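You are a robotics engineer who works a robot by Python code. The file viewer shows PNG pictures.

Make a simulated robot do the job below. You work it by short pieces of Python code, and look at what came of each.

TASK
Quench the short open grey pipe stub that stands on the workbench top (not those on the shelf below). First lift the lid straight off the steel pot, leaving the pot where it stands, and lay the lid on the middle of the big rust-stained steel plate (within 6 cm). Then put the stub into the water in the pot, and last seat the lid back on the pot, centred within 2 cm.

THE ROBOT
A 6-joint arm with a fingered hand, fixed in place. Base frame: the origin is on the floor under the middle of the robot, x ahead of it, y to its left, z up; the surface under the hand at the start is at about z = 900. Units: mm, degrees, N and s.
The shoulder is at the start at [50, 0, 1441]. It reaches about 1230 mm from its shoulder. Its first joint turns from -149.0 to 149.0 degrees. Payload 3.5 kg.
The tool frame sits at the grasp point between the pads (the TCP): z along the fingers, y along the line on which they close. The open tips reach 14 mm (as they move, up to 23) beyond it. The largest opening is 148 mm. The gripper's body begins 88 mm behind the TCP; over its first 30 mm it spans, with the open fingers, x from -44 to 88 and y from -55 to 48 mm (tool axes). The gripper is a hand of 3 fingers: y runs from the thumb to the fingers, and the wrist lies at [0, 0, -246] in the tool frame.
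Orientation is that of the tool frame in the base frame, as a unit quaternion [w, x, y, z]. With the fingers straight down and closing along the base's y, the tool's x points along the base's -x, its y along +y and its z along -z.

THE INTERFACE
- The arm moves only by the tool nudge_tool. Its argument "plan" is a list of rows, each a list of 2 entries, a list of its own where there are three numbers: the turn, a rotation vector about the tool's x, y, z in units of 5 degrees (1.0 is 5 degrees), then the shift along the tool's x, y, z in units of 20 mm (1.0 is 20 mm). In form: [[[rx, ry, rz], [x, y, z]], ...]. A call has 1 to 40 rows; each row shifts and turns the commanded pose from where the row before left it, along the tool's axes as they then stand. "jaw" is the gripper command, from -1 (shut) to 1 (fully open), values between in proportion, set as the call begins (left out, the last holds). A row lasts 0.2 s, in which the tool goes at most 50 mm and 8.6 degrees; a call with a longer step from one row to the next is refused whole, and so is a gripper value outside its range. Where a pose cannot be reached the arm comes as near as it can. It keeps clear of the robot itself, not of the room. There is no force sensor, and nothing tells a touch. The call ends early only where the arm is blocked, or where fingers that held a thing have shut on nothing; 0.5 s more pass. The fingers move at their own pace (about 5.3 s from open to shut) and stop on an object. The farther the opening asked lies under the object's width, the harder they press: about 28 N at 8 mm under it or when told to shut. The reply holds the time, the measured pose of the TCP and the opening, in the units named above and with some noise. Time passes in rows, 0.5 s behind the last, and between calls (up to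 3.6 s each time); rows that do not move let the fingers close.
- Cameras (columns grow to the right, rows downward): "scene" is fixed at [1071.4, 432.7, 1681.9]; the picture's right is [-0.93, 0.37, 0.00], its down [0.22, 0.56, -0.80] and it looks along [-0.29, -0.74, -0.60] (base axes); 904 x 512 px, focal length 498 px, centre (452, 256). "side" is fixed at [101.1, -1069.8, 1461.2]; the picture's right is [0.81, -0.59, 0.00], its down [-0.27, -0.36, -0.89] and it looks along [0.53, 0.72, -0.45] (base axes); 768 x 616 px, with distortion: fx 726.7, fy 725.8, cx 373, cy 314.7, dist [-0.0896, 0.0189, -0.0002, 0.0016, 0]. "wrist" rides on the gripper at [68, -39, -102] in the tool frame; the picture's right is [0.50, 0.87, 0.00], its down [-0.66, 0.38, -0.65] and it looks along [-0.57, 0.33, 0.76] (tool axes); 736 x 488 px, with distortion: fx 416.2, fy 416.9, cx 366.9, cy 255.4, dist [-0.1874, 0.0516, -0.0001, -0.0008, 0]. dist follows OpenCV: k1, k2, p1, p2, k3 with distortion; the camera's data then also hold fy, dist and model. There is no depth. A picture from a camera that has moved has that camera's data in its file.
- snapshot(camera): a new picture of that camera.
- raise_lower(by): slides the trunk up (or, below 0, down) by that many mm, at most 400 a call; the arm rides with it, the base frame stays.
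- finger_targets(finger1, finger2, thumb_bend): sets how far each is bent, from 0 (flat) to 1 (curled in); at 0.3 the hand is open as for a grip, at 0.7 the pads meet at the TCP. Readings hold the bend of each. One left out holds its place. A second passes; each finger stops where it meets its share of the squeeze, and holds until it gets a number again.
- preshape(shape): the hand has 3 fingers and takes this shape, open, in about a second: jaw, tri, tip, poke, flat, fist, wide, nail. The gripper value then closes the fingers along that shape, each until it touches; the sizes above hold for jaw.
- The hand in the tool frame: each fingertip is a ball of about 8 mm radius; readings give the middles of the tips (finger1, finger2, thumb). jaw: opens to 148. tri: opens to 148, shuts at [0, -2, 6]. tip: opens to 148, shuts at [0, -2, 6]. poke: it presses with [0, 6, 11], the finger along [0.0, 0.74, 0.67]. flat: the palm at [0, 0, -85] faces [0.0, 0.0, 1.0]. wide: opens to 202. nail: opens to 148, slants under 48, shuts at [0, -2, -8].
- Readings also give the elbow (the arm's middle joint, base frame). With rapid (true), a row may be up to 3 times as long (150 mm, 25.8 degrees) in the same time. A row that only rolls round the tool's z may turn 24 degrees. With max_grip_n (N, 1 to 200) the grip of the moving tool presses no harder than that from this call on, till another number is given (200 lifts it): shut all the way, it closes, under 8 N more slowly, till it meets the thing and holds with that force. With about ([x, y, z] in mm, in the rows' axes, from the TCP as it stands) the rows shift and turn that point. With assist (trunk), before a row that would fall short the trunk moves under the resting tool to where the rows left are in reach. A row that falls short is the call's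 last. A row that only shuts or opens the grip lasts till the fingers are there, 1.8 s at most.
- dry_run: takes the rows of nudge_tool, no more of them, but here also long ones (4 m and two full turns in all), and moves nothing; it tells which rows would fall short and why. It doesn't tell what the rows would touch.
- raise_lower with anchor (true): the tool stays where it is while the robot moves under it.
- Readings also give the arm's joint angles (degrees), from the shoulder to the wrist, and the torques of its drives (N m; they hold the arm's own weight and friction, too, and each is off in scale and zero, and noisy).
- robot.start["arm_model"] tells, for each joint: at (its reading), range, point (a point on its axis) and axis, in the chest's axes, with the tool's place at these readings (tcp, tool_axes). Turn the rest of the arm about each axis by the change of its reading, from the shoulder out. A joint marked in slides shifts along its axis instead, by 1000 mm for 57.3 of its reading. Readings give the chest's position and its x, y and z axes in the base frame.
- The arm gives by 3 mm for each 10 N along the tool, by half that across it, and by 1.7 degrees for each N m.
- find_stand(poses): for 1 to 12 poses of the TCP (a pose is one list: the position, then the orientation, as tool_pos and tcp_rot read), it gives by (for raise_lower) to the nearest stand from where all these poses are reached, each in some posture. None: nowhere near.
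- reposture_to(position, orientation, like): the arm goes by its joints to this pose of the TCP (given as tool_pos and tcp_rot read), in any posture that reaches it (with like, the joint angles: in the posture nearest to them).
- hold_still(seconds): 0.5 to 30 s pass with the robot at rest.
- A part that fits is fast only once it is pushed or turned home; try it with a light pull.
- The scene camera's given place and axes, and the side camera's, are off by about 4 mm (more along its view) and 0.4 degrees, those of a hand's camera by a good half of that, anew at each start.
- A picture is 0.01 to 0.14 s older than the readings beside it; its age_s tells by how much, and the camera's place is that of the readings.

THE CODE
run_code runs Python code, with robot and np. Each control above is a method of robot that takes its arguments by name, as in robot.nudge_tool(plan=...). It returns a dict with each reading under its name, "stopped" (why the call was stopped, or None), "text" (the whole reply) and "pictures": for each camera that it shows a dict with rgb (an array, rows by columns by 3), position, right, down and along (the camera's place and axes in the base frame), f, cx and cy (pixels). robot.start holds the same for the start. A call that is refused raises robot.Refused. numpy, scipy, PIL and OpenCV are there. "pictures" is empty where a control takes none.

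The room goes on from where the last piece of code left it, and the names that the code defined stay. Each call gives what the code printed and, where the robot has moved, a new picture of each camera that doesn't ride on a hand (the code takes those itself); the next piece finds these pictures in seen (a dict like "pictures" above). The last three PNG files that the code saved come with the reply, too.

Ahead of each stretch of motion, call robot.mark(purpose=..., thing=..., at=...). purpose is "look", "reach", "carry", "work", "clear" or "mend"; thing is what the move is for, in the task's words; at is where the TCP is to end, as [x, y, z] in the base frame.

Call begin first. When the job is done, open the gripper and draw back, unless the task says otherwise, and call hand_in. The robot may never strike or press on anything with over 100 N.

Request:
begin()

```text
The code runs in /workdir/runs/start0.
time_s: 0.0
tool_pos: [316.6, -422.2, 1194.4]
tcp_rot: [0.0, 0.0, 1.0, 0.0]
opening: 147.9
shape: jaw
bend: [0.3, 0.3, 0.3]
fingertips: [[71.5, 41.8, 6.0], [-70.6, 41.4, 5.8], [0.2, -81.9, 6.1]]
joint angles: [57.6, 0.0, 1.7, 1.7, 0.0, -90.0, -147.6]
joint torques: [0.18, 0.0, -0.06, -0.12, -0.04, 0.03, 0.0]
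elbow: [263.4, -338.1, 1440.8]
trunk travel left (down, up): [-956.0, 14.0]
chest position: [0.9, 0.1, 1440.5]
chest axes: [[1.0, 0.0, 0.0001], [0.0, 1.0, 0.0], [-0.0001, 0.0, 1.0]]
at 0 s; pictures: scene, side
```

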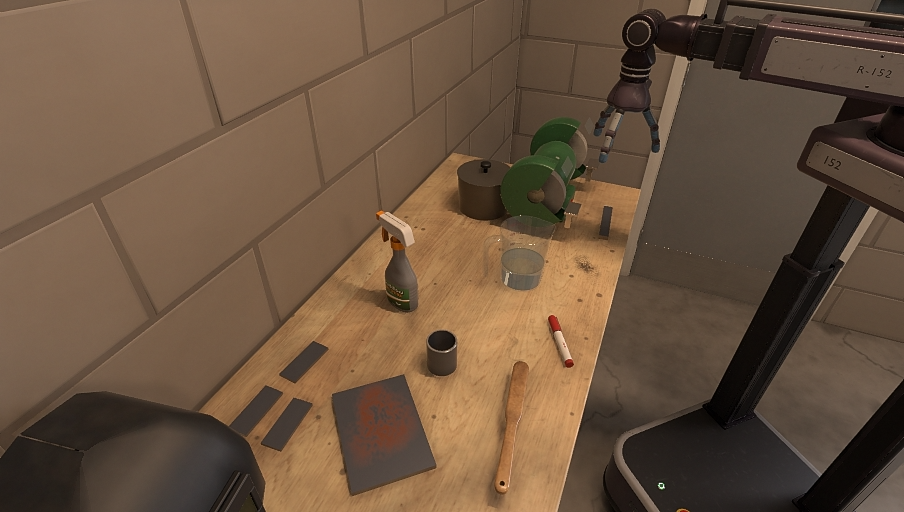

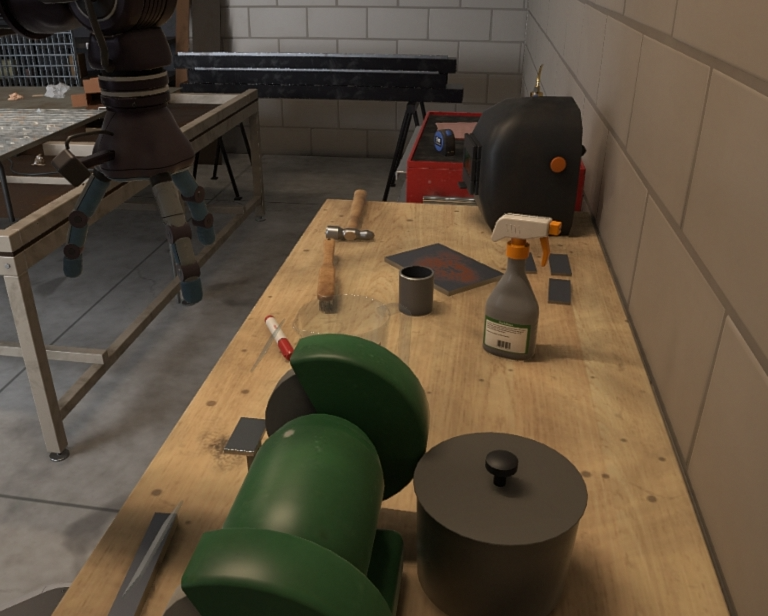

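```python
import numpy as np, cv2
from PIL import Image
s=robot.start
for k,v in s.items():
    if k not in('pictures','text'): print(k,v)
for c,p in s['pictures'].items():
    print(c,{k:v for k,v in p.items() if k!='rgb'})
w=robot.snapshot(camera='wrist')
print({k:v for k,v in w['pictures']['wrist'].items() if k!='rgb'})
Image.fromarray(w['pictures']['wrist']['rgb']).save('w0.png')
Image.fromarray(s['pictures']['scene']['rgb']).resize((1808,1024),Image.LANCZOS).save('sc0.png')
Image.fromarray(s['pictures']['side']['rgb']).resize((1536,1232),Image.LANCZOS).save('si0.png')
```

```text
stopped None
time_s 0.0
tool_pos [316.6, -422.2, 1194.4]
tcp_rot [0.0, 0.0, 1.0, 0.0]
opening 147.9
shape jaw
bend [0.3, 0.3, 0.3]
fingertips [[71.5, 41.8, 6.0], [-70.6, 41.4, 5.8], [0.2, -81.9, 6.1]]
joint angles [57.6, 0.0, 1.7, 1.7, 0.0, -90.0, -147.6]
joint torques [0.18, 0.0, -0.06, -0.12, -0.04, 0.03, 0.0]
elbow [263.4, -338.1, 1440.8]
trunk travel left (down, up) [-956.0, 14.0]
chest position [0.9, 0.1, 1440.5]
chest axes [[1.0, 0.0, 0.0001], [0.0, 1.0, 0.0], [-0.0001, 0.0, 1.0]]
arm_model {'at': [57.63, 0.0, 1.69, 1.69, 0.0, -90.0, -147.63], 'range': [[-147.0, 147.0], [0.0, 0.0], [0.0, 16.0], [0.0, 16.0], [-164.0, 164.0], [-115.0, 115.0], [-172.0, 172.0]], 'point': [[50.1, 0.0, -109.9], [50.1, 0.0, 0.1], [237.2, -295.1, 0.1], [263.7, -336.9, 0.1], [263.7, -336.9, 0.1], [317.2, -421.4, 0.1], [317.2, -421.4, -64.9]], 'axis': [[-0.0001, 0.0, -1.0], [0.0, 0.0, 0.0], [0.5354, -0.8446, 0.0], [0.5354, -0.8446, 0.0], [0.5354, -0.8446, 0.0], [-0.8446, -0.5354, 0.0001], [-0.0001, 0.0, -1.0]], 'slides': [False, False, True, True, False, False, False], 'tcp': [317.2, -421.4, -245.6], 'tool_axes': [[-1.0, 0.0, 0.0001], [0.0, 1.0, 0.0], [-0.0001, 0.0, -1.0]]}
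scene {'position': array([1071.4,  432.7, 1681.9]), 'right': array([-0.9291,  0.3698,  0.    ]), 'down': array([ 0.2233,  0.5611, -0.7971]), 'along': array([-0.2947, -0.7406, -0.6039]), 'f': 497.7, 'cx': 452.0, 'cy': 256.0, 'age_s': 0.083}
wrist {'position': array([ 250.5, -459.7, 1297.8]), 'right': array([-0.4996,  0.8662,  0.0012]), 'down': array([0.656 , 0.3774, 0.6536]), 'along': array([ 0.5657,  0.3273, -0.7568]), 'f': 416.2, 'cx': 366.9, 'cy': 255.4, 'fy': 416.9, 'dist': array([-1.874e-01,  5.160e-02, -1.000e-04, -8.000e-04,  0.000e+00]), 'model': 'radial', 'age_s': 0.044}
side {'position': array([  101.1, -1069.8,  1461.2]), 'right': array([ 0.8066, -0.5911,  0.    ]), 'down': array([-0.2669, -0.3642, -0.8922]), 'along': array([ 0.5274,  0.7197, -0.4515]), 'f': 726.7, 'cx': 373.0, 'cy': 314.7, 'fy': 725.8, 'dist': array([-0.0896,  0.0189, -0.0002,  0.0016,  0.    ]), 'model': 'radial', 'age_s': 0.075}
{'position': array([ 250.5, -459.7, 1297.8]), 'right': array([-0.4996,  0.8662,  0.0012]), 'down': array([0.656 , 0.3774, 0.6536]), 'along': array([ 0.5657,  0.3273, -0.7568]), 'f': 416.2, 'cx': 366.9, 'cy': 255.4, 'fy': 416.9, 'dist': array([-1.874e-01,  5.160e-02, -1.000e-04, -8.000e-04,  0.000e+00]), 'model': 'radial', 'age_s': 0.044}
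at 0 s; pictures: w0.png, sc0.png, si0.png
```

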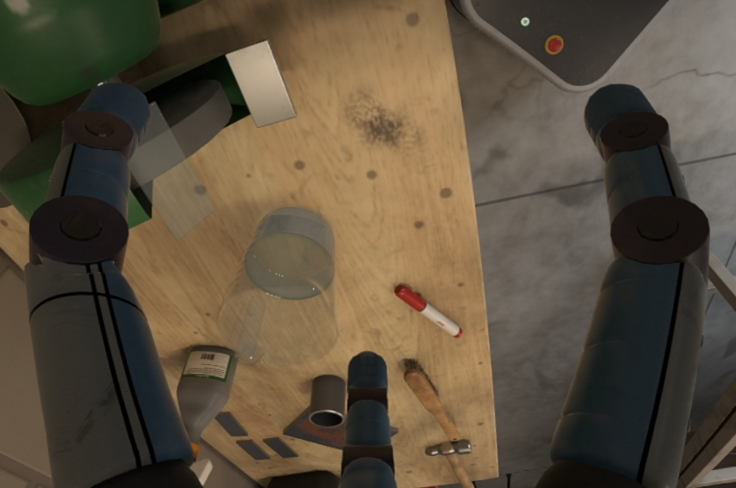

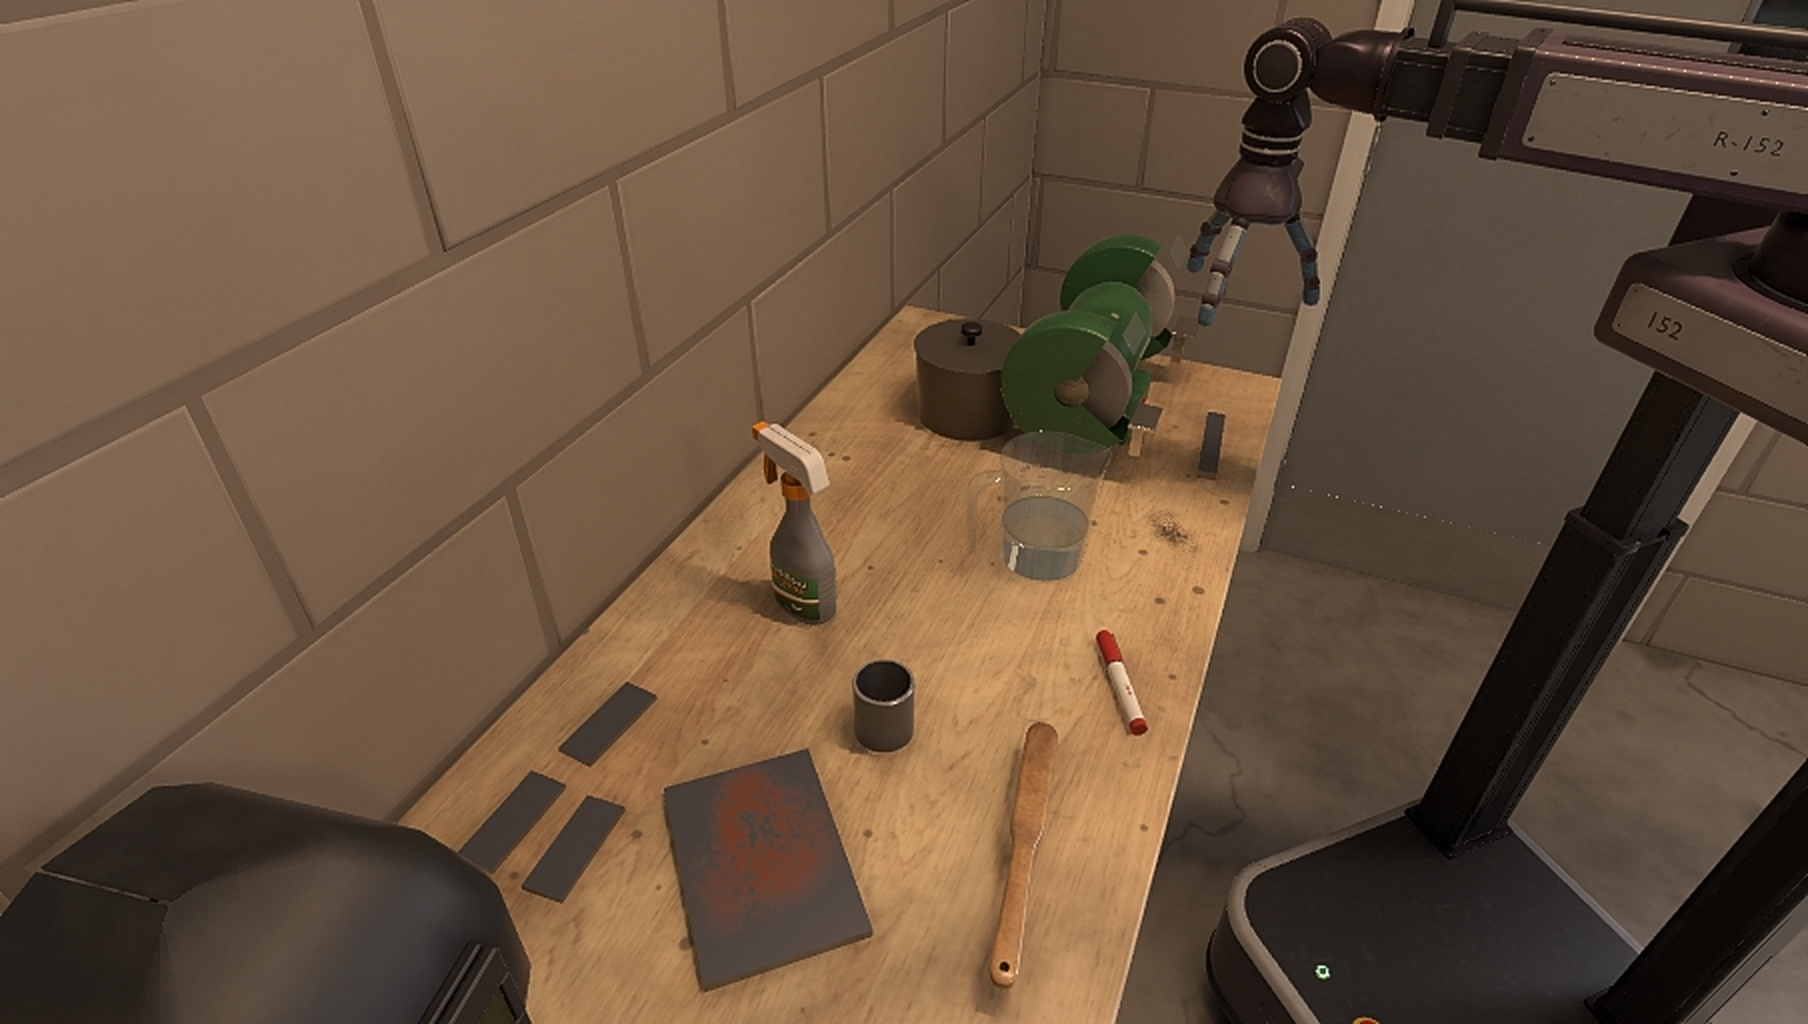

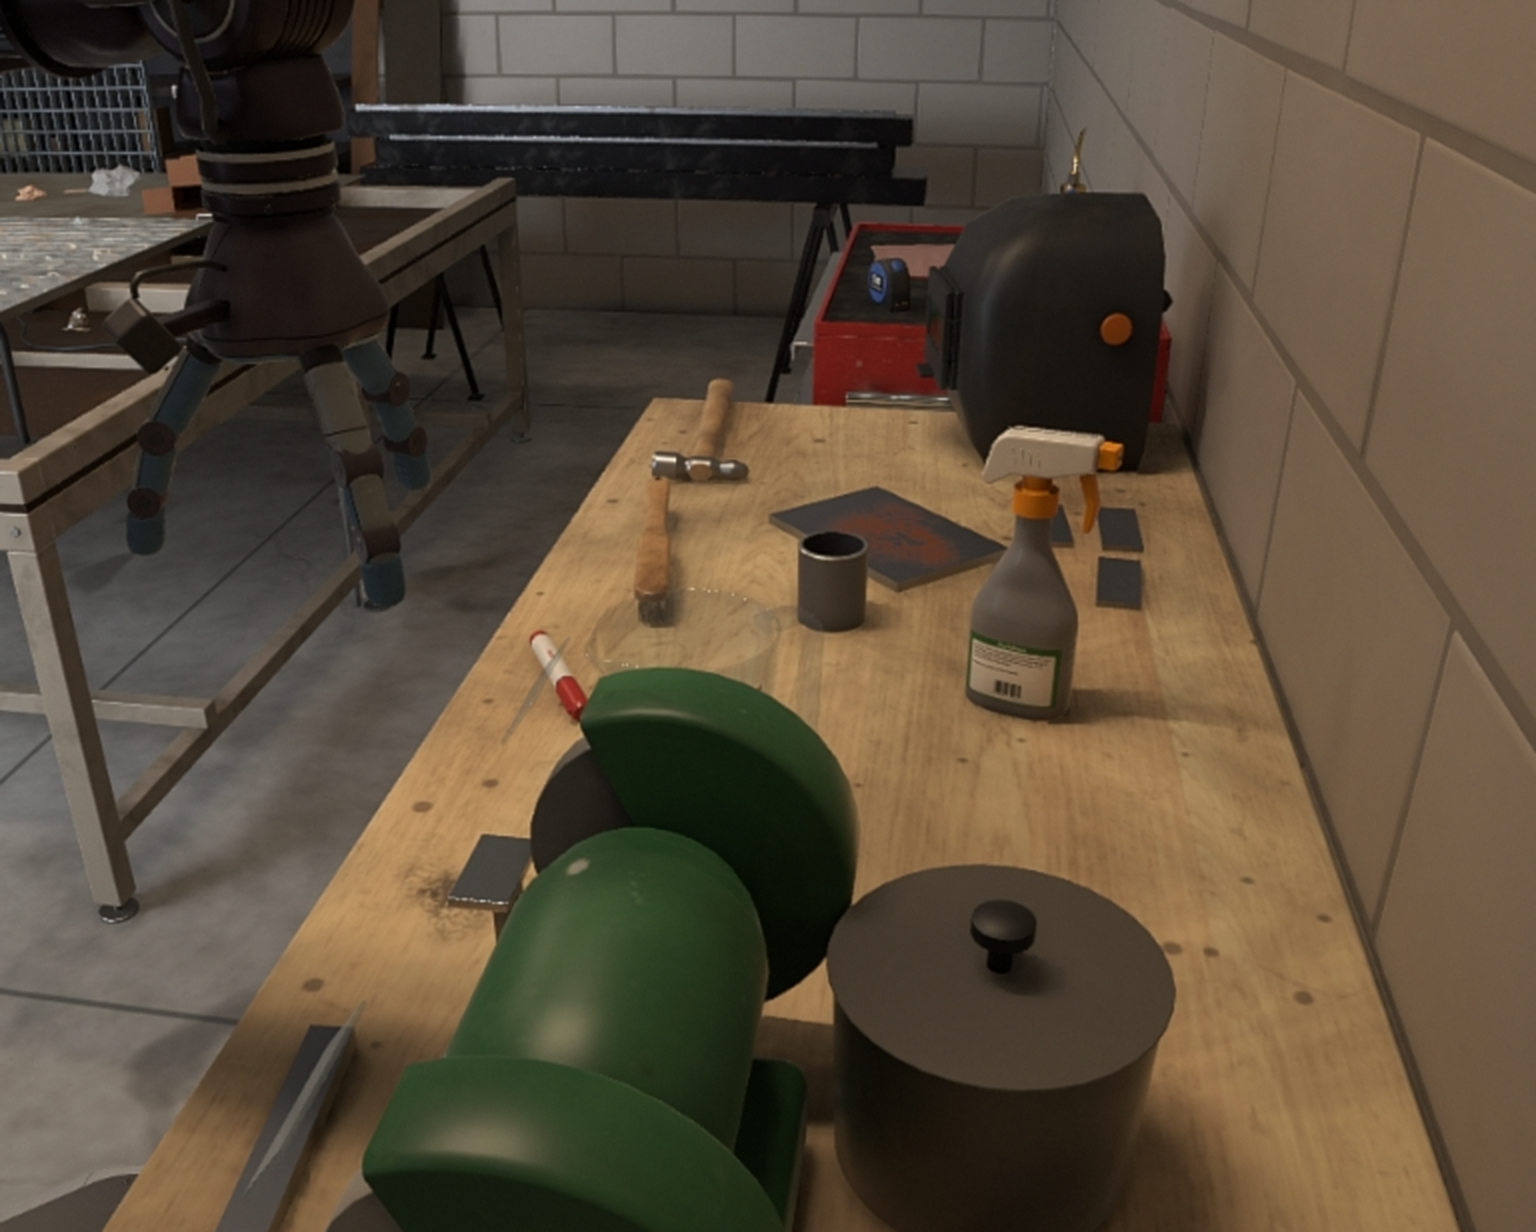

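```python
from scipy.spatial.transform import Rotation as Rot
from scipy.optimize import least_squares
P0=dict(s['pictures']); P0['wrist']=w['pictures']['wrist']
def K(p): return np.array([[p['f'],0,p['cx']],[0,p.get('fy',p['f']),p['cy']],[0,0,1.]])
def D(p): return np.array(p.get('dist',np.zeros(5)),float)
def Rm(p): return np.array([p['right'],p['down'],p['along']],float)
def ray(p,uv):
    x=cv2.undistortPointsIter(np.array([[uv]],float),K(p),D(p),None,None,(3,100,1e-9))[0,0]
    d=Rm(p).T@np.array([x[0],x[1],1]); return np.array(p['position'],float),d/np.linalg.norm(d)
def proj(p,X):
    X=np.atleast_2d(np.array(X,float)); c=(X-p['position'])@Rm(p).T
    return cv2.projectPoints(c,np.zeros(3),np.zeros(3),K(p),D(p))[0][:,0]
def onz(p,uv,z):
    o,d=ray(p,uv); return o+d*(z-o[2])/d[2]
def tri(*obs):
    A=np.zeros((3,3));b=np.zeros(3);rs=[]
    for p,uv in obs:
        o,d=ray(p,uv);M=np.eye(3)-np.outer(d,d);A+=M;b+=M@o;rs.append((o,M))
    X=np.linalg.solve(A,b); return X.round(1),[round(float(np.linalg.norm(M@(X-o))),1) for o,M in rs]
def crop(p,x0,y0,x1,y1,sc,name,pts=None,gain=1.0,grid=10):
    im=p['rgb'][y0:y1,x0:x1]
    im=(255*(im/255.)**(1/gain)).astype(np.uint8)
    im=cv2.resize(im,None,fx=sc,fy=sc,interpolation=cv2.INTER_CUBIC).copy()
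    for x in range((x0//grid+1)*grid,x1,grid):
        X=int((x-x0+.5)*sc); cv2.line(im,(X,0),(X,8),(255,255,0),1); cv2.putText(im,str(x),(X-12,20),0,0.35,(255,255,0),1)
    for y in range((y0//grid+1)*grid,y1,grid):
        Y=int((y-y0+.5)*sc); cv2.line(im,(0,Y),(8,Y),(255,255,0),1); cv2.putText(im,str(y),(10,Y+4),0,0.35,(255,255,0),1)
    if pts is not None:
        for u,v in pts:
            if abs(u)<1e4 and abs(v)<1e4: cv2.circle(im,(int((u-x0+.5)*sc),int((v-y0+.5)*sc)),1,(0,255,255),-1)
    Image.fromarray(im).save(name)
sc,si,wr=P0['scene'],P0['side'],P0['wrist']
print('knob',tri((sc,(485.5,164.5)),(si,(501.5,461))))
print('stub top',tri((sc,(441.5,340.5)),(si,(416,272)),(wr,(326,418))))
for a,b in [((332,394),(504,274)),((404,375),(448,292)),((436,465),(385,258)),((352,493),(438,243))]:
    print('plate',tri((sc,a),(si,b)),onz(sc,a,906).round(1),onz(si,b,906).round(1))
crop(sc,440,140,540,230,10,'a.png',gain=1.5)
crop(si,400,415,600,616,5,'b.png',gain=1.5)
crop(sc,410,315,475,385,12,'c.png',gain=1.3)
```

```text
knob (array([ 512.6, -711.6, 1041.5]), [2.1, 2.1])
stub top (array([ 838.6, -196.6,  967. ]), [4.1, 5.4, 1.5])
plate (array([1058.9, -195.1,  907.5]), [5.8, 5.8]) [1063.2 -201.4  906. ] [1053.  -193.6  906. ]
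plate (array([ 919.5, -191. ,  905.4]), [5.0, 5.0]) [ 923.2 -194.4  906. ] [ 912.5 -191.5  906. ]
plate (array([925.9,   7.2, 903.8]), [4.6, 4.6]) [930.    5.4 906. ] [917.8   4.1 906. ]
plate (array([1065.5,    4.7,  906. ]), [5.8, 5.8]) [1.0701e+03 6.0000e-01 9.0600e+02] [1057.9    4.4  906. ]
at 0 s; pictures: a.png, b.png, c.png
```

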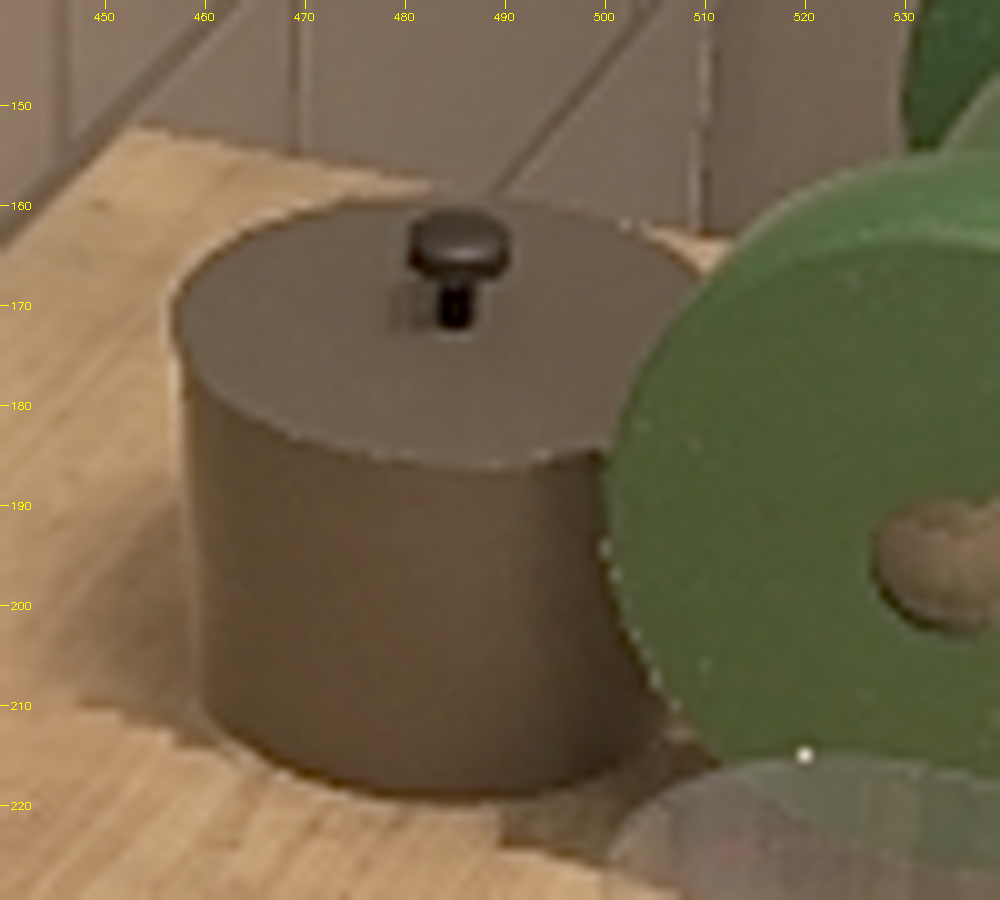

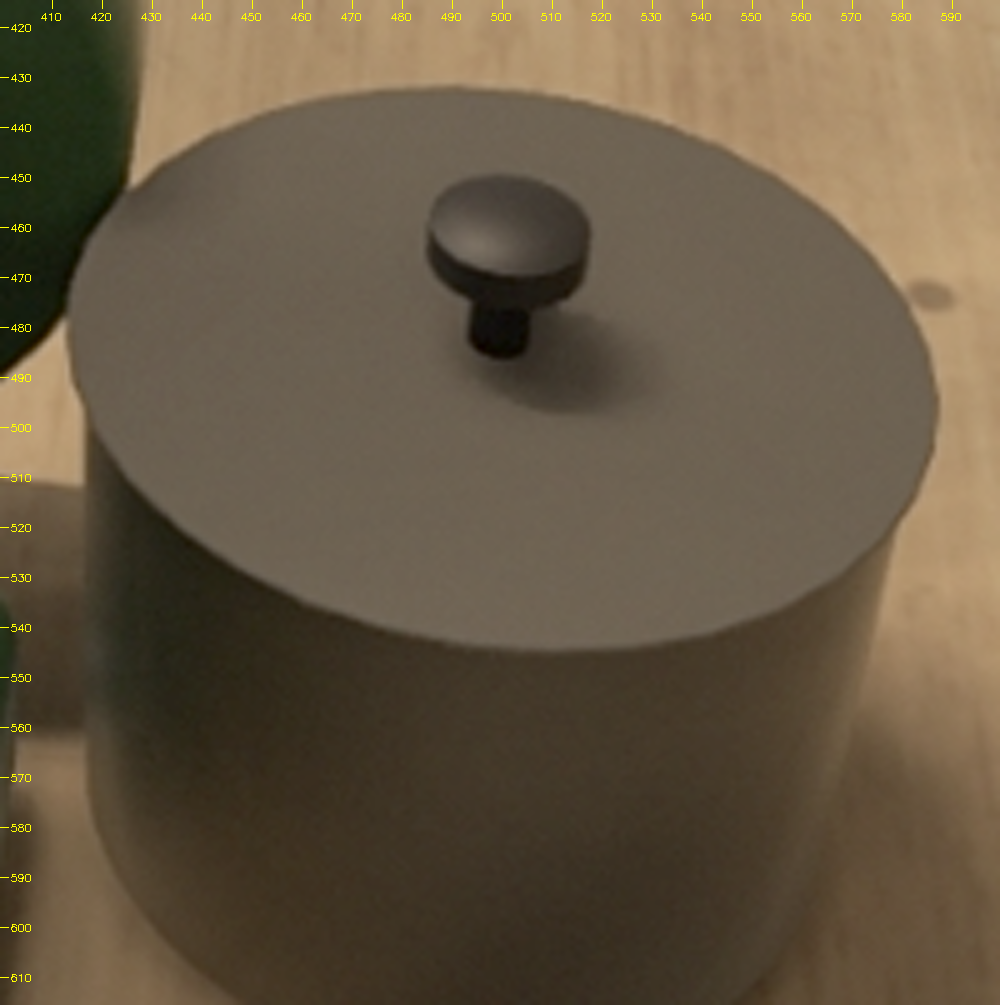

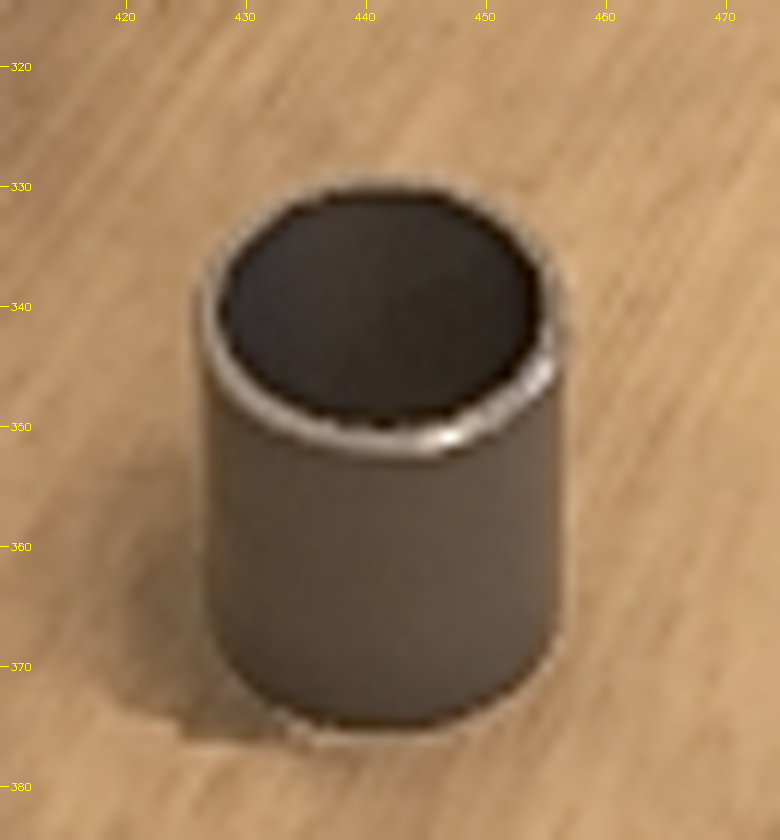

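```python
def toolR(q): return Rot.from_quat([q[1],q[2],q[3],q[0]])
def tips(r): return np.array(r['tool_pos'])+toolR(r['tcp_rot']).apply(np.array(r['fingertips']))
T=tips(s);print(T)
print(proj(sc,T),proj(si,T),proj(wr,T))
crop(sc,580,100,680,180,10,'a.png',pts=proj(sc,T),gain=1.5)
crop(si,50,200,230,320,6,'b.png',pts=proj(si,T),gain=1.8)
crop(wr,170,230,510,488,4,'c.png',pts=proj(wr,T),gain=1.3,grid=20)
```

```text
[[ 245.1 -380.4 1188.4]
 [ 387.2 -380.8 1188.6]
 [ 316.4 -504.1 1188.3]]
[[655.23321191 148.3525653 ]
 [603.23086293 158.43625723]
 [597.51020277 132.72787256]] [[ 73.81234303 267.33845051]
 [207.53086048 235.92707867]
 [192.83816278 292.27934757]] [[619.38939649  95.09742442]
 [366.69367976 361.94424522]
 [112.41438346  94.76510944]]
at 0 s; pictures: a.png, b.png, c.png
```

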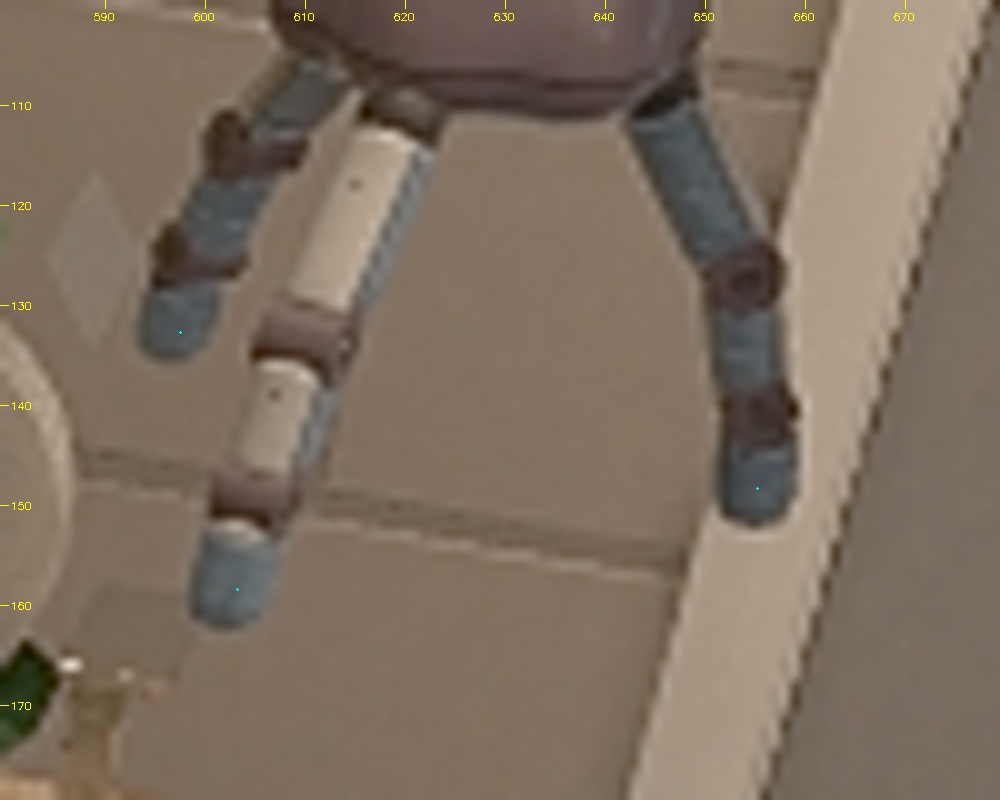

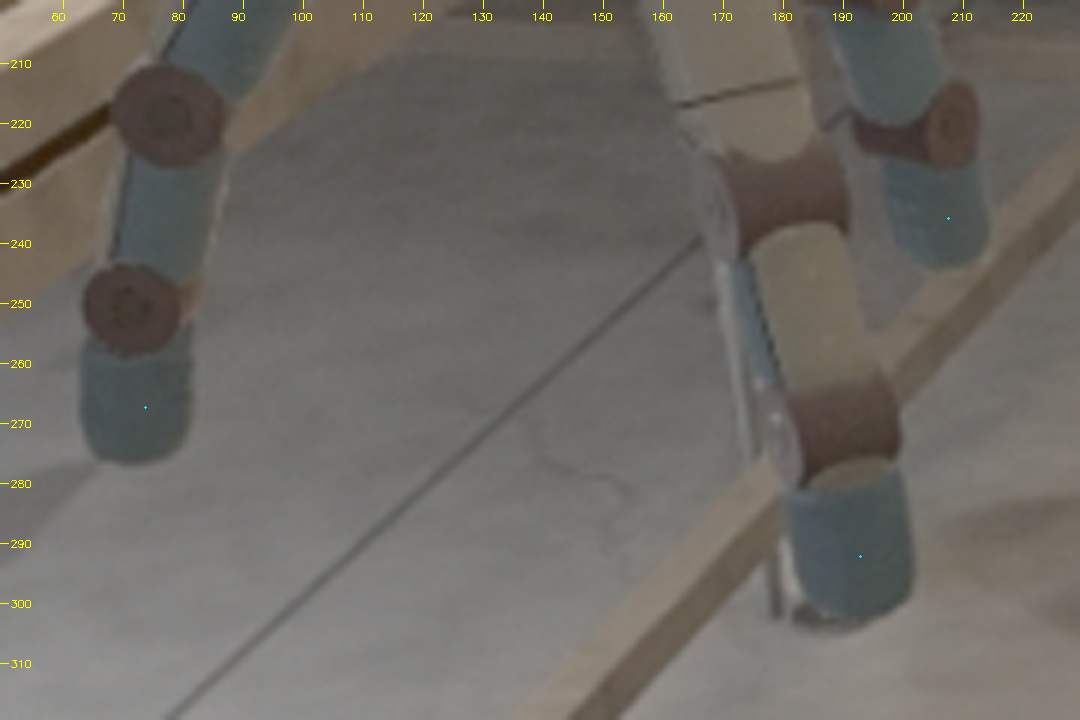

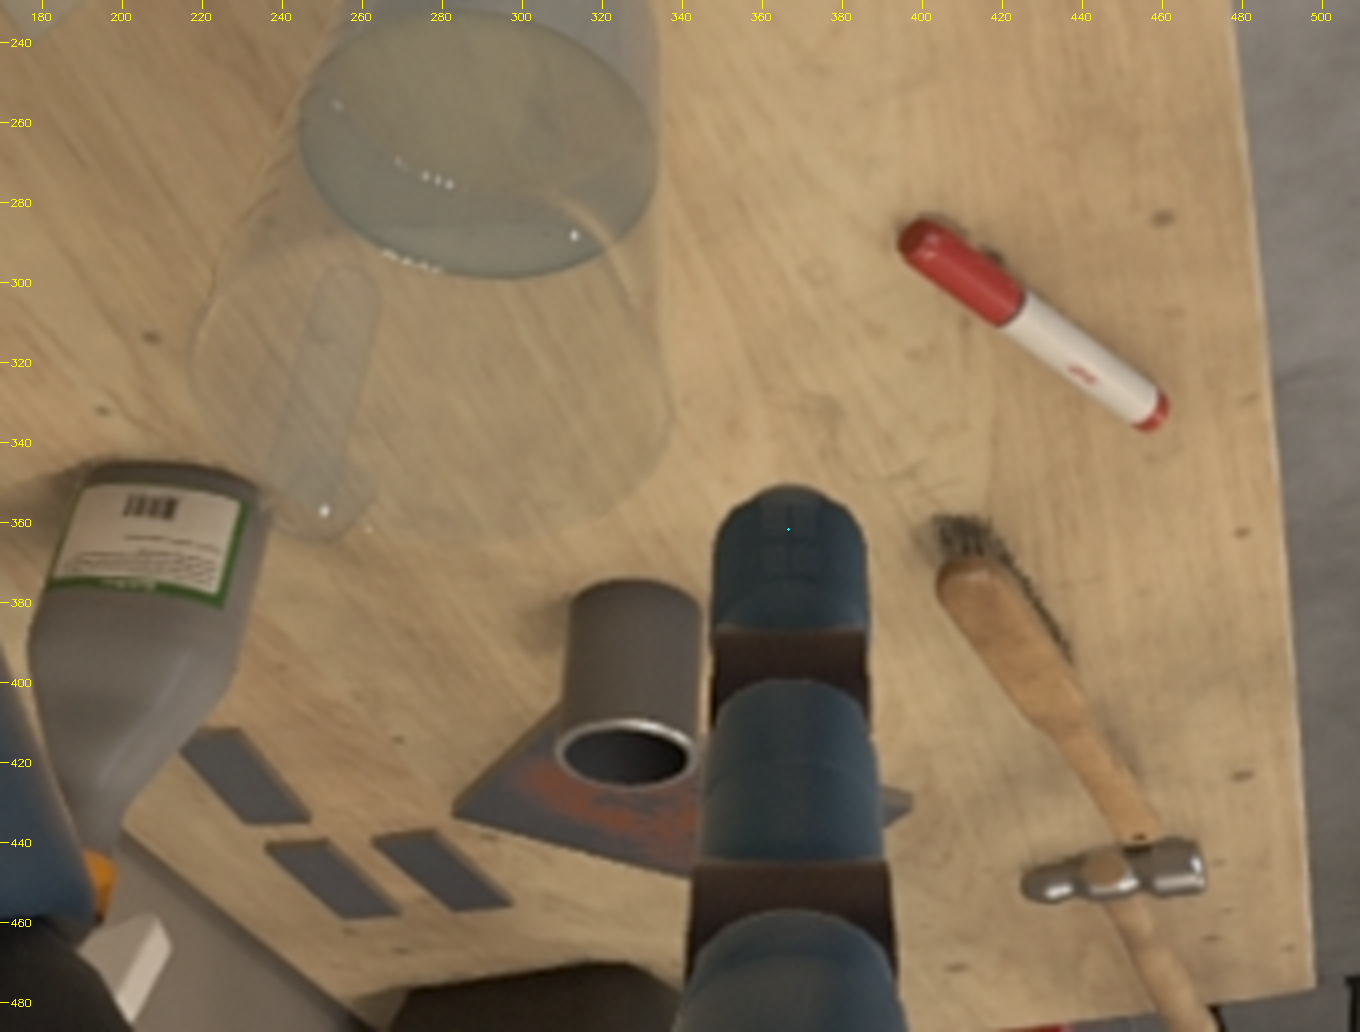

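```python
def rect(p,z=900,x0=100,x1=1300,y0=-950,y1=200,st=1.0):
    xs=np.arange(x0,x1,st);ys=np.arange(y1,y0,-st)
    X,Y=np.meshgrid(xs,ys);Pw=np.c_[X.ravel(),Y.ravel(),np.full(X.size,z)]
    c=(Pw-p['position'])@Rm(p).T
    x=c[:,0]/c[:,2];y=c[:,1]/c[:,2];r2=x*x+y*y;k=D(p)
    f=1+k[0]*r2+k[1]*r2*r2
    u=(x*f+2*k[2]*x*y+k[3]*(r2+2*x*x))*p['f']+p['cx'];v=(y*f+k[2]*(r2+2*y*y)+2*k[3]*x*y)*p.get('fy',p['f'])+p['cy']
    u[c[:,2]<1]=-10
    im=cv2.remap(p['rgb'],u.reshape(X.shape).astype('f4'),v.reshape(X.shape).astype('f4'),cv2.INTER_CUBIC)
    for gx in range(int(np.ceil(x0/100))*100,x1,100):
        cv2.line(im,(int((gx-x0)/st),0),(int((gx-x0)/st),10),(255,255,0));cv2.putText(im,str(gx),(int((gx-x0)/st)-12,22),0,.4,(255,255,0))
    for gy in range(int(np.ceil(y0/100))*100,y1,100):
        cv2.line(im,(0,int((y1-gy)/st)),(10,int((y1-gy)/st)),(255,255,0));cv2.putText(im,str(gy),(12,int((y1-gy)/st)+4),0,.4,(255,255,0))
    return im
for n,p in zip('abc',(sc,si,wr)): Image.fromarray(rect(p)).save(n+'.png')
```

```text
at 0 s; pictures: a.png, b.png, c.png
```

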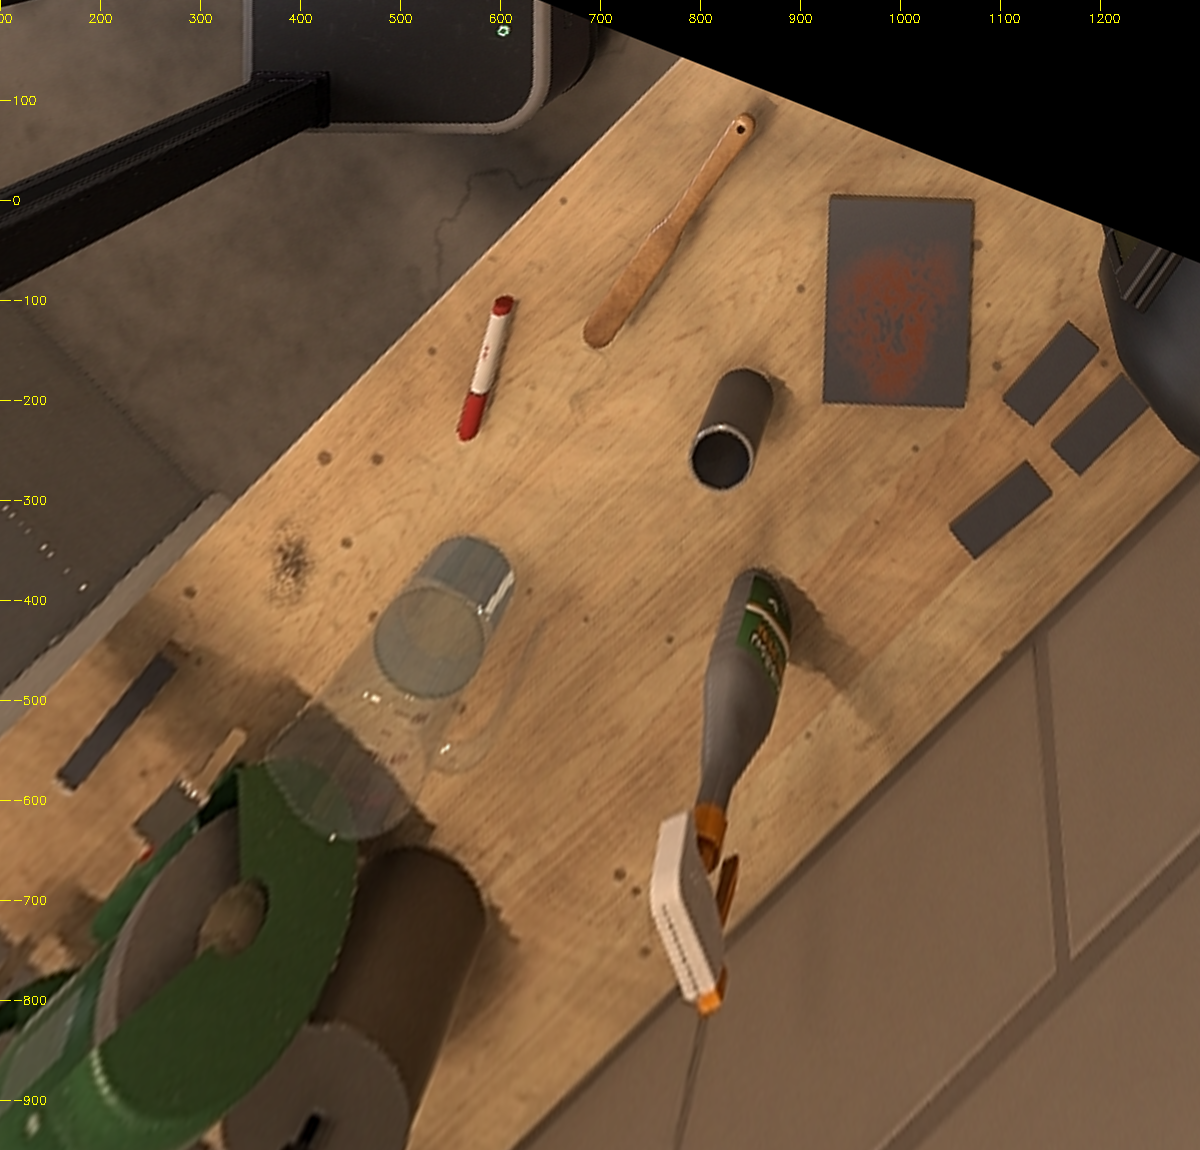

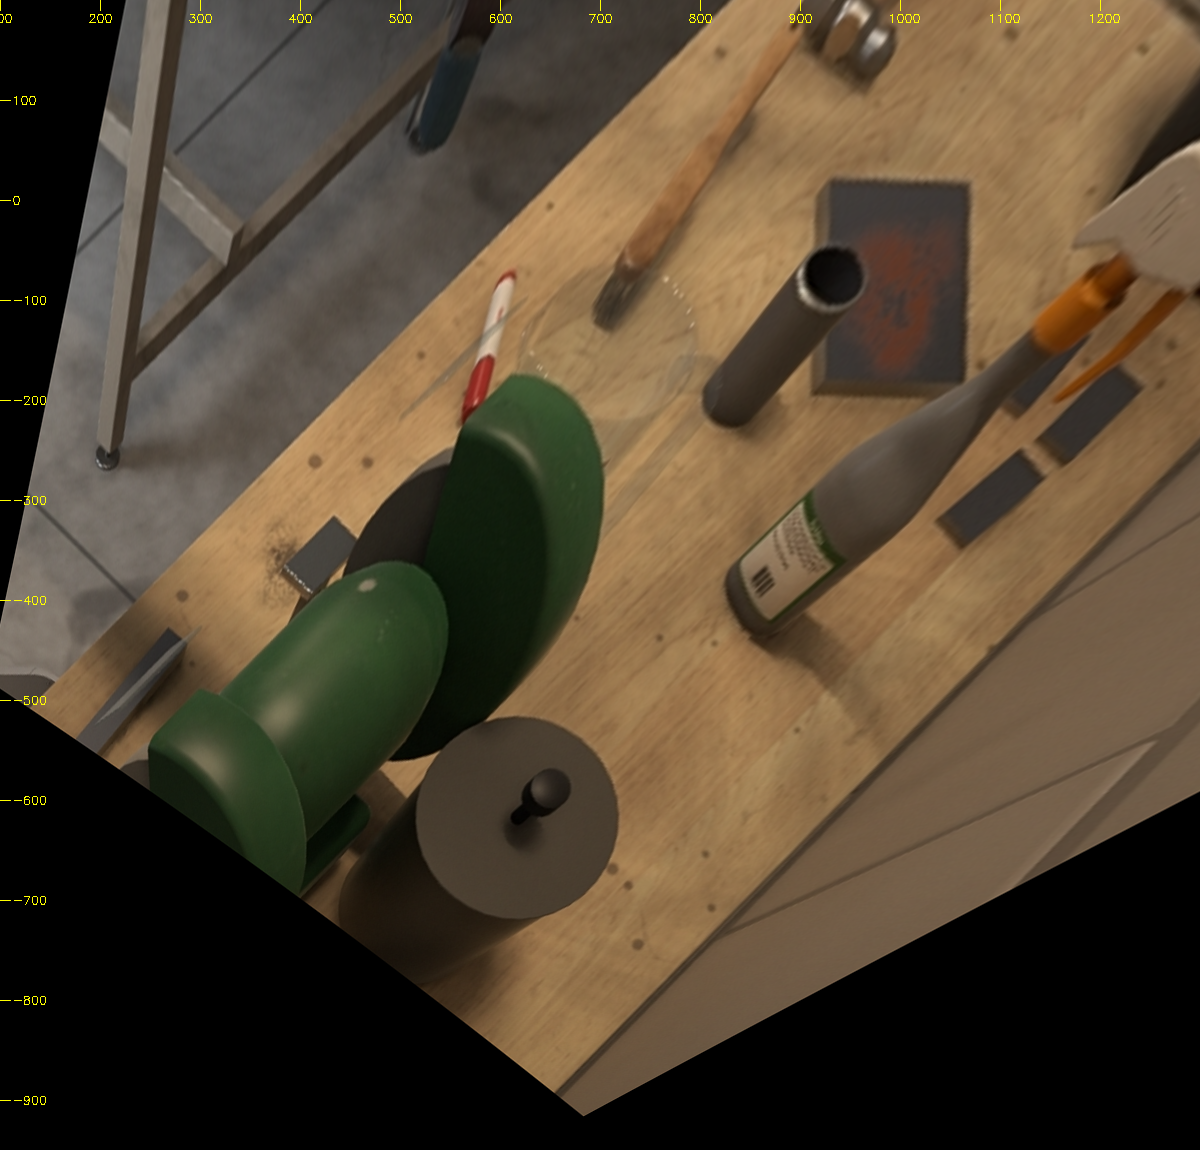

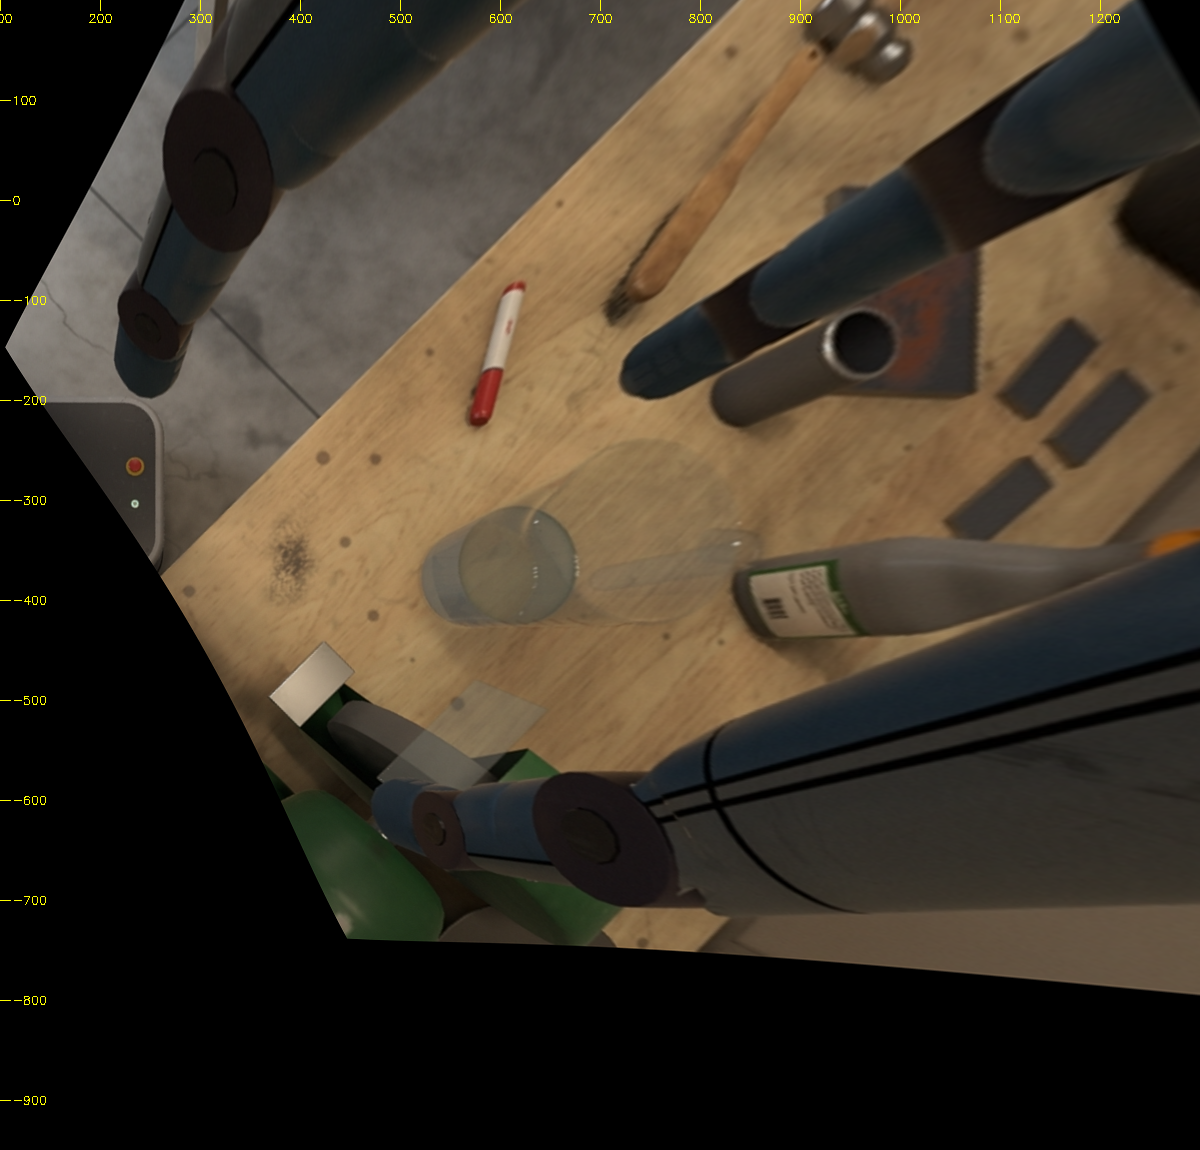

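```python
RI={'scene':rect(sc),'side':rect(si),'wrist':rect(wr)}
kn={'scene':[(324,458),(377,459),(346,543),(189,592),(432,351),(563,201),(669,639),(620,874),(636,891),(644,952),(915,448),(808,735),(586,619),None,None],
'side':[(315,461),(367,462),None,(182,596),(421,356),(550,205),(659,638),None,(628,885),(638,944),None,(797,730),(577,618),(720,52),(1011,34)],
'wrist':[(323,458),(376,459),(345,542),(189,591),(430,352),(560,204),(666,636),None,None,None,(909,448),None,None,(731,52),(1021,35)]}
def blob(im,c,r=9):
    g=im.astype(float).mean(2);x,y=c
    for _ in range(3):
        xi,yi=int(round(x)),int(round(y));pa=g[yi-r:yi+r+1,xi-r:xi+r+1]
        bg=np.percentile(pa,70);wt=np.clip(bg-pa-0.4*(bg-pa.min()),0,None)
        Y,X=np.mgrid[-r:r+1,-r:r+1];x=xi+(wt*X).sum()/wt.sum();y=yi+(wt*Y).sum()/wt.sum()
    return x,y
obs=[];init={}
for c in kn:
    for i,k in enumerate(kn[c]):
        if k is None: continue
        x,y=blob(RI[c],k);X=[x+100,200-y,900];init[i]=X[:2];obs.append((c,i,proj(P0[c],X)[0]))
tipobs={'scene':[(655.2,148.3),(602.6,158.4),(596.9,132.2)],'side':[(72.0,267.3),(206.4,236.0),(191.8,292.6)]}
def adj(p,d):
    q=dict(p);R=Rm(p);U,_,Vt=np.linalg.svd(R);R=U@Vt
    q['position']=np.array(p['position'])+R.T@d[:3];R2=Rot.from_rotvec(np.radians(d[3:])).as_matrix()@R
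    q['right'],q['down'],q['along']=R2;return q
N=len(init);cams=['scene','side','wrist']
def res(v):
    C={c:adj(P0[c],v[6*j:6*j+6]) for j,c in enumerate(cams)};z=v[18];pts=v[19:19+2*N].reshape(-1,2);r=[]
    for c,i,uv in obs: r+=list((proj(C[c],[*pts[i],z])[0]-uv)/0.4)
    for c in tipobs: r+=list((proj(C[c],T)-np.array(tipobs[c])).ravel()/0.8)
    for j,c in enumerate(cams):
        k=0.6 if c=='wrist' else 1
        r+=list(v[6*j:6*j+6]/(k*np.array([3,3,5,.3,.3,.3])))
    r.append((z-900)/3);return np.array(r)
o=least_squares(res,np.r_[np.zeros(18),900,np.array([init[i] for i in range(N)]).ravel()])
print(o.x[:18].reshape(3,6).round(2),o.x[18],np.abs(o.fun).max(),o.cost)
DC={c:o.x[6*j:6*j+6] for j,c in enumerate(cams)};ZT=o.x[18]
sc,si,wr=[adj(P0[c],DC[c]) for c in cams]
print('knob',tri((sc,(485.5,164.2)),(si,(501.3,462.7))))
print('stem base',tri((sc,(485,171.5)),(si,(499.5,482.3))))
print('stub top',tri((sc,(441.3,340.3)),(si,(416,272)),(wr,(326,417.6))))
for a,b in [((332,394),(504,274)),((404,375),(448,292)),((436,465),(385,258)),((352,493),(438,243))]:
    print('plate',tri((sc,a),(si,b)))
print('spray top',tri((sc,(379,214)),(si,(560,226))))
print('guard corner',tri((sc,(554,168)),(si,(302,337))))
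```

```text
[[ 2.71  0.94  8.27  0.03 -0.16  0.22]
 [-0.89  1.25 -4.74 -0.07 -0.29 -0.19]
 [-0.68 -3.78 -4.2  -0.01 -0.1   0.01]] 897.5795085210113 12.669464329141675 136.65455224574268
knob (array([ 509.4, -714. , 1039. ]), [1.5, 1.5])
stem base (array([ 509.5, -714.3, 1016.1]), [1.4, 1.4])
stub top (array([ 836.9, -198.6,  966.4]), [1.1, 1.3, 0.8])
plate (array([1056.2, -199.2,  906.5]), [1.3, 1.3])
plate (array([ 917.4, -193.8,  905.1]), [1.5, 1.5])
plate (array([924.4,   4.2, 904.9]), [1.9, 1.9])
plate (array([1.0633e+03, 5.0000e-01, 9.0620e+02]), [1.5, 1.5])
spray top (array([ 880.5, -454.8, 1114.3]), [3.1, 3.1])
guard corner (array([ 424. , -507.5, 1109.6]), [2.5, 2.5])
at 0 s; pictures: none, as the robot has not moved
```

```python
o=least_squares(res,o.x,loss='cauchy',f_scale=2)
rr=o.fun[:2*len(obs)].reshape(-1,2)
print([(c,i,r.round(1)) for (c,i,_),r in zip(obs,rr) if np.abs(r).max()>2])
bad={i for (c,i,_),r in zip(obs,rr) if np.abs(r).max()>3}
obs=[x for x in obs if x[1] not in bad]
o=least_squares(res,o.x)
print(o.x[:18].reshape(3,6).round(2),o.x[18],np.abs(o.fun).max(),o.cost)
DC={c:o.x[6*j:6*j+6] for j,c in enumerate(cams)};ZT=o.x[18]
sc,si,wr=[adj(P0[c],DC[c]) for c in cams]
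print('knob',tri((sc,(485.5,164.2)),(si,(501.3,462.7))))
print('stem base',tri((sc,(485,171.5)),(si,(499.5,482.3))))
print('stub top',tri((sc,(441.3,340.3)),(si,(416,272)),(wr,(326,417.6))))
for a,b in [((332,394),(504,274)),((404,375),(448,292)),((436,465),(385,258)),((352,493),(438,243))]:
    print('plate',tri((sc,a),(si,b)))
def fitcirc(obsl,x0):
    def f(v): return [np.linalg.norm(onz(p,uv,v[2])[:2]-v[:2])-v[3] for p,uv in obsl]
    q=least_squares(f,x0);return q.x.round(1),np.abs(q.fun).max().round(1)
cv=lambda X,Y,x0,y0,k:(x0+X/k-.5,y0+Y/k-.5)
L=[(si,cv(X,Y,400,415,5)) for X,Y in [(67,315),(450,87),(938,405),(560,651),(250,580),(800,590),(750,158),(200,140)]]+[(sc,cv(X,Y,440,140,10)) for X,Y in [(171,318),(480,467),(300,435),(300,212),(620,222),(695,272)]]
print('lid',fitcirc(L,[510,-714,1016,80]))
def circ(c,r,n=60): 
    a=np.linspace(0,2*np.pi,n,endpoint=False);return np.c_[c[0]+r*np.cos(a),c[1]+r*np.sin(a),np.full(n,c[2])]
lid=fitcirc(L,[510,-714,1016,80])[0]
Ls=fitcirc([(si,cv(X,Y,400,415,5)) for X,Y in [(67,315),(450,87),(938,405),(560,651),(250,580),(800,590),(750,158),(200,140)]],lid)[0]
b=onz(si,(499.5,482.3),lid[2]);print(b)
crop(si,470,435,535,500,14,'a.png',pts=proj(si,np.r_[circ(b,5.5,20),circ(b+[0,0,18],14,30),circ(b+[0,0,26],14.5,30),[b+[0,0,30]]]),gain=1.8)
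st=tri((sc,(441.3,340.3)),(si,(416,272)),(wr,(326,417.6)))[0]
crop(sc,410,315,475,385,12,'b.png',pts=proj(sc,np.r_[circ(st,30),circ([st[0],st[1],ZT],30)]))
crop(sc,440,140,540,230,10,'c.png',gain=1.5,pts=proj(sc,np.r_[circ(lid,lid[3]),circ([lid[0],lid[1],ZT],76)]))
```

```text
[('scene', 12, array([19.8,  2. ]))]
[[ 0.54 -0.35  4.04  0.16 -0.17  0.34]
 [-2.11  0.76 -0.91 -0.09 -0.29 -0.04]
 [-0.04 -3.19 -2.96  0.04 -0.13  0.13]] 897.507180856286 1.7747601935367376 7.488515685229242
knob (array([ 511.6, -711.5, 1039.1]), [0.1, 0.1])
stem base (array([ 511.8, -711.8, 1016.1]), [0.0, 0.0])
stub top (array([ 838.3, -196.2,  966.3]), [0.4, 1.0, 0.9])
plate (array([1058.3, -195.7,  906.7]), [0.0, 0.0])
plate (array([ 919.2, -190.9,  905.1]), [0.2, 0.2])
plate (array([925.8,   6.9, 904.6]), [0.7, 0.7])
plate (array([1065. ,    3.8,  906.2]), [0.2, 0.2])
lid (array([ 512. , -711. , 1015.3,   80.7]), np.float64(2.7))
[ 512.55413137 -711.19941181 1015.3       ]
at 0 s; pictures: a.png, b.png, c.png
```

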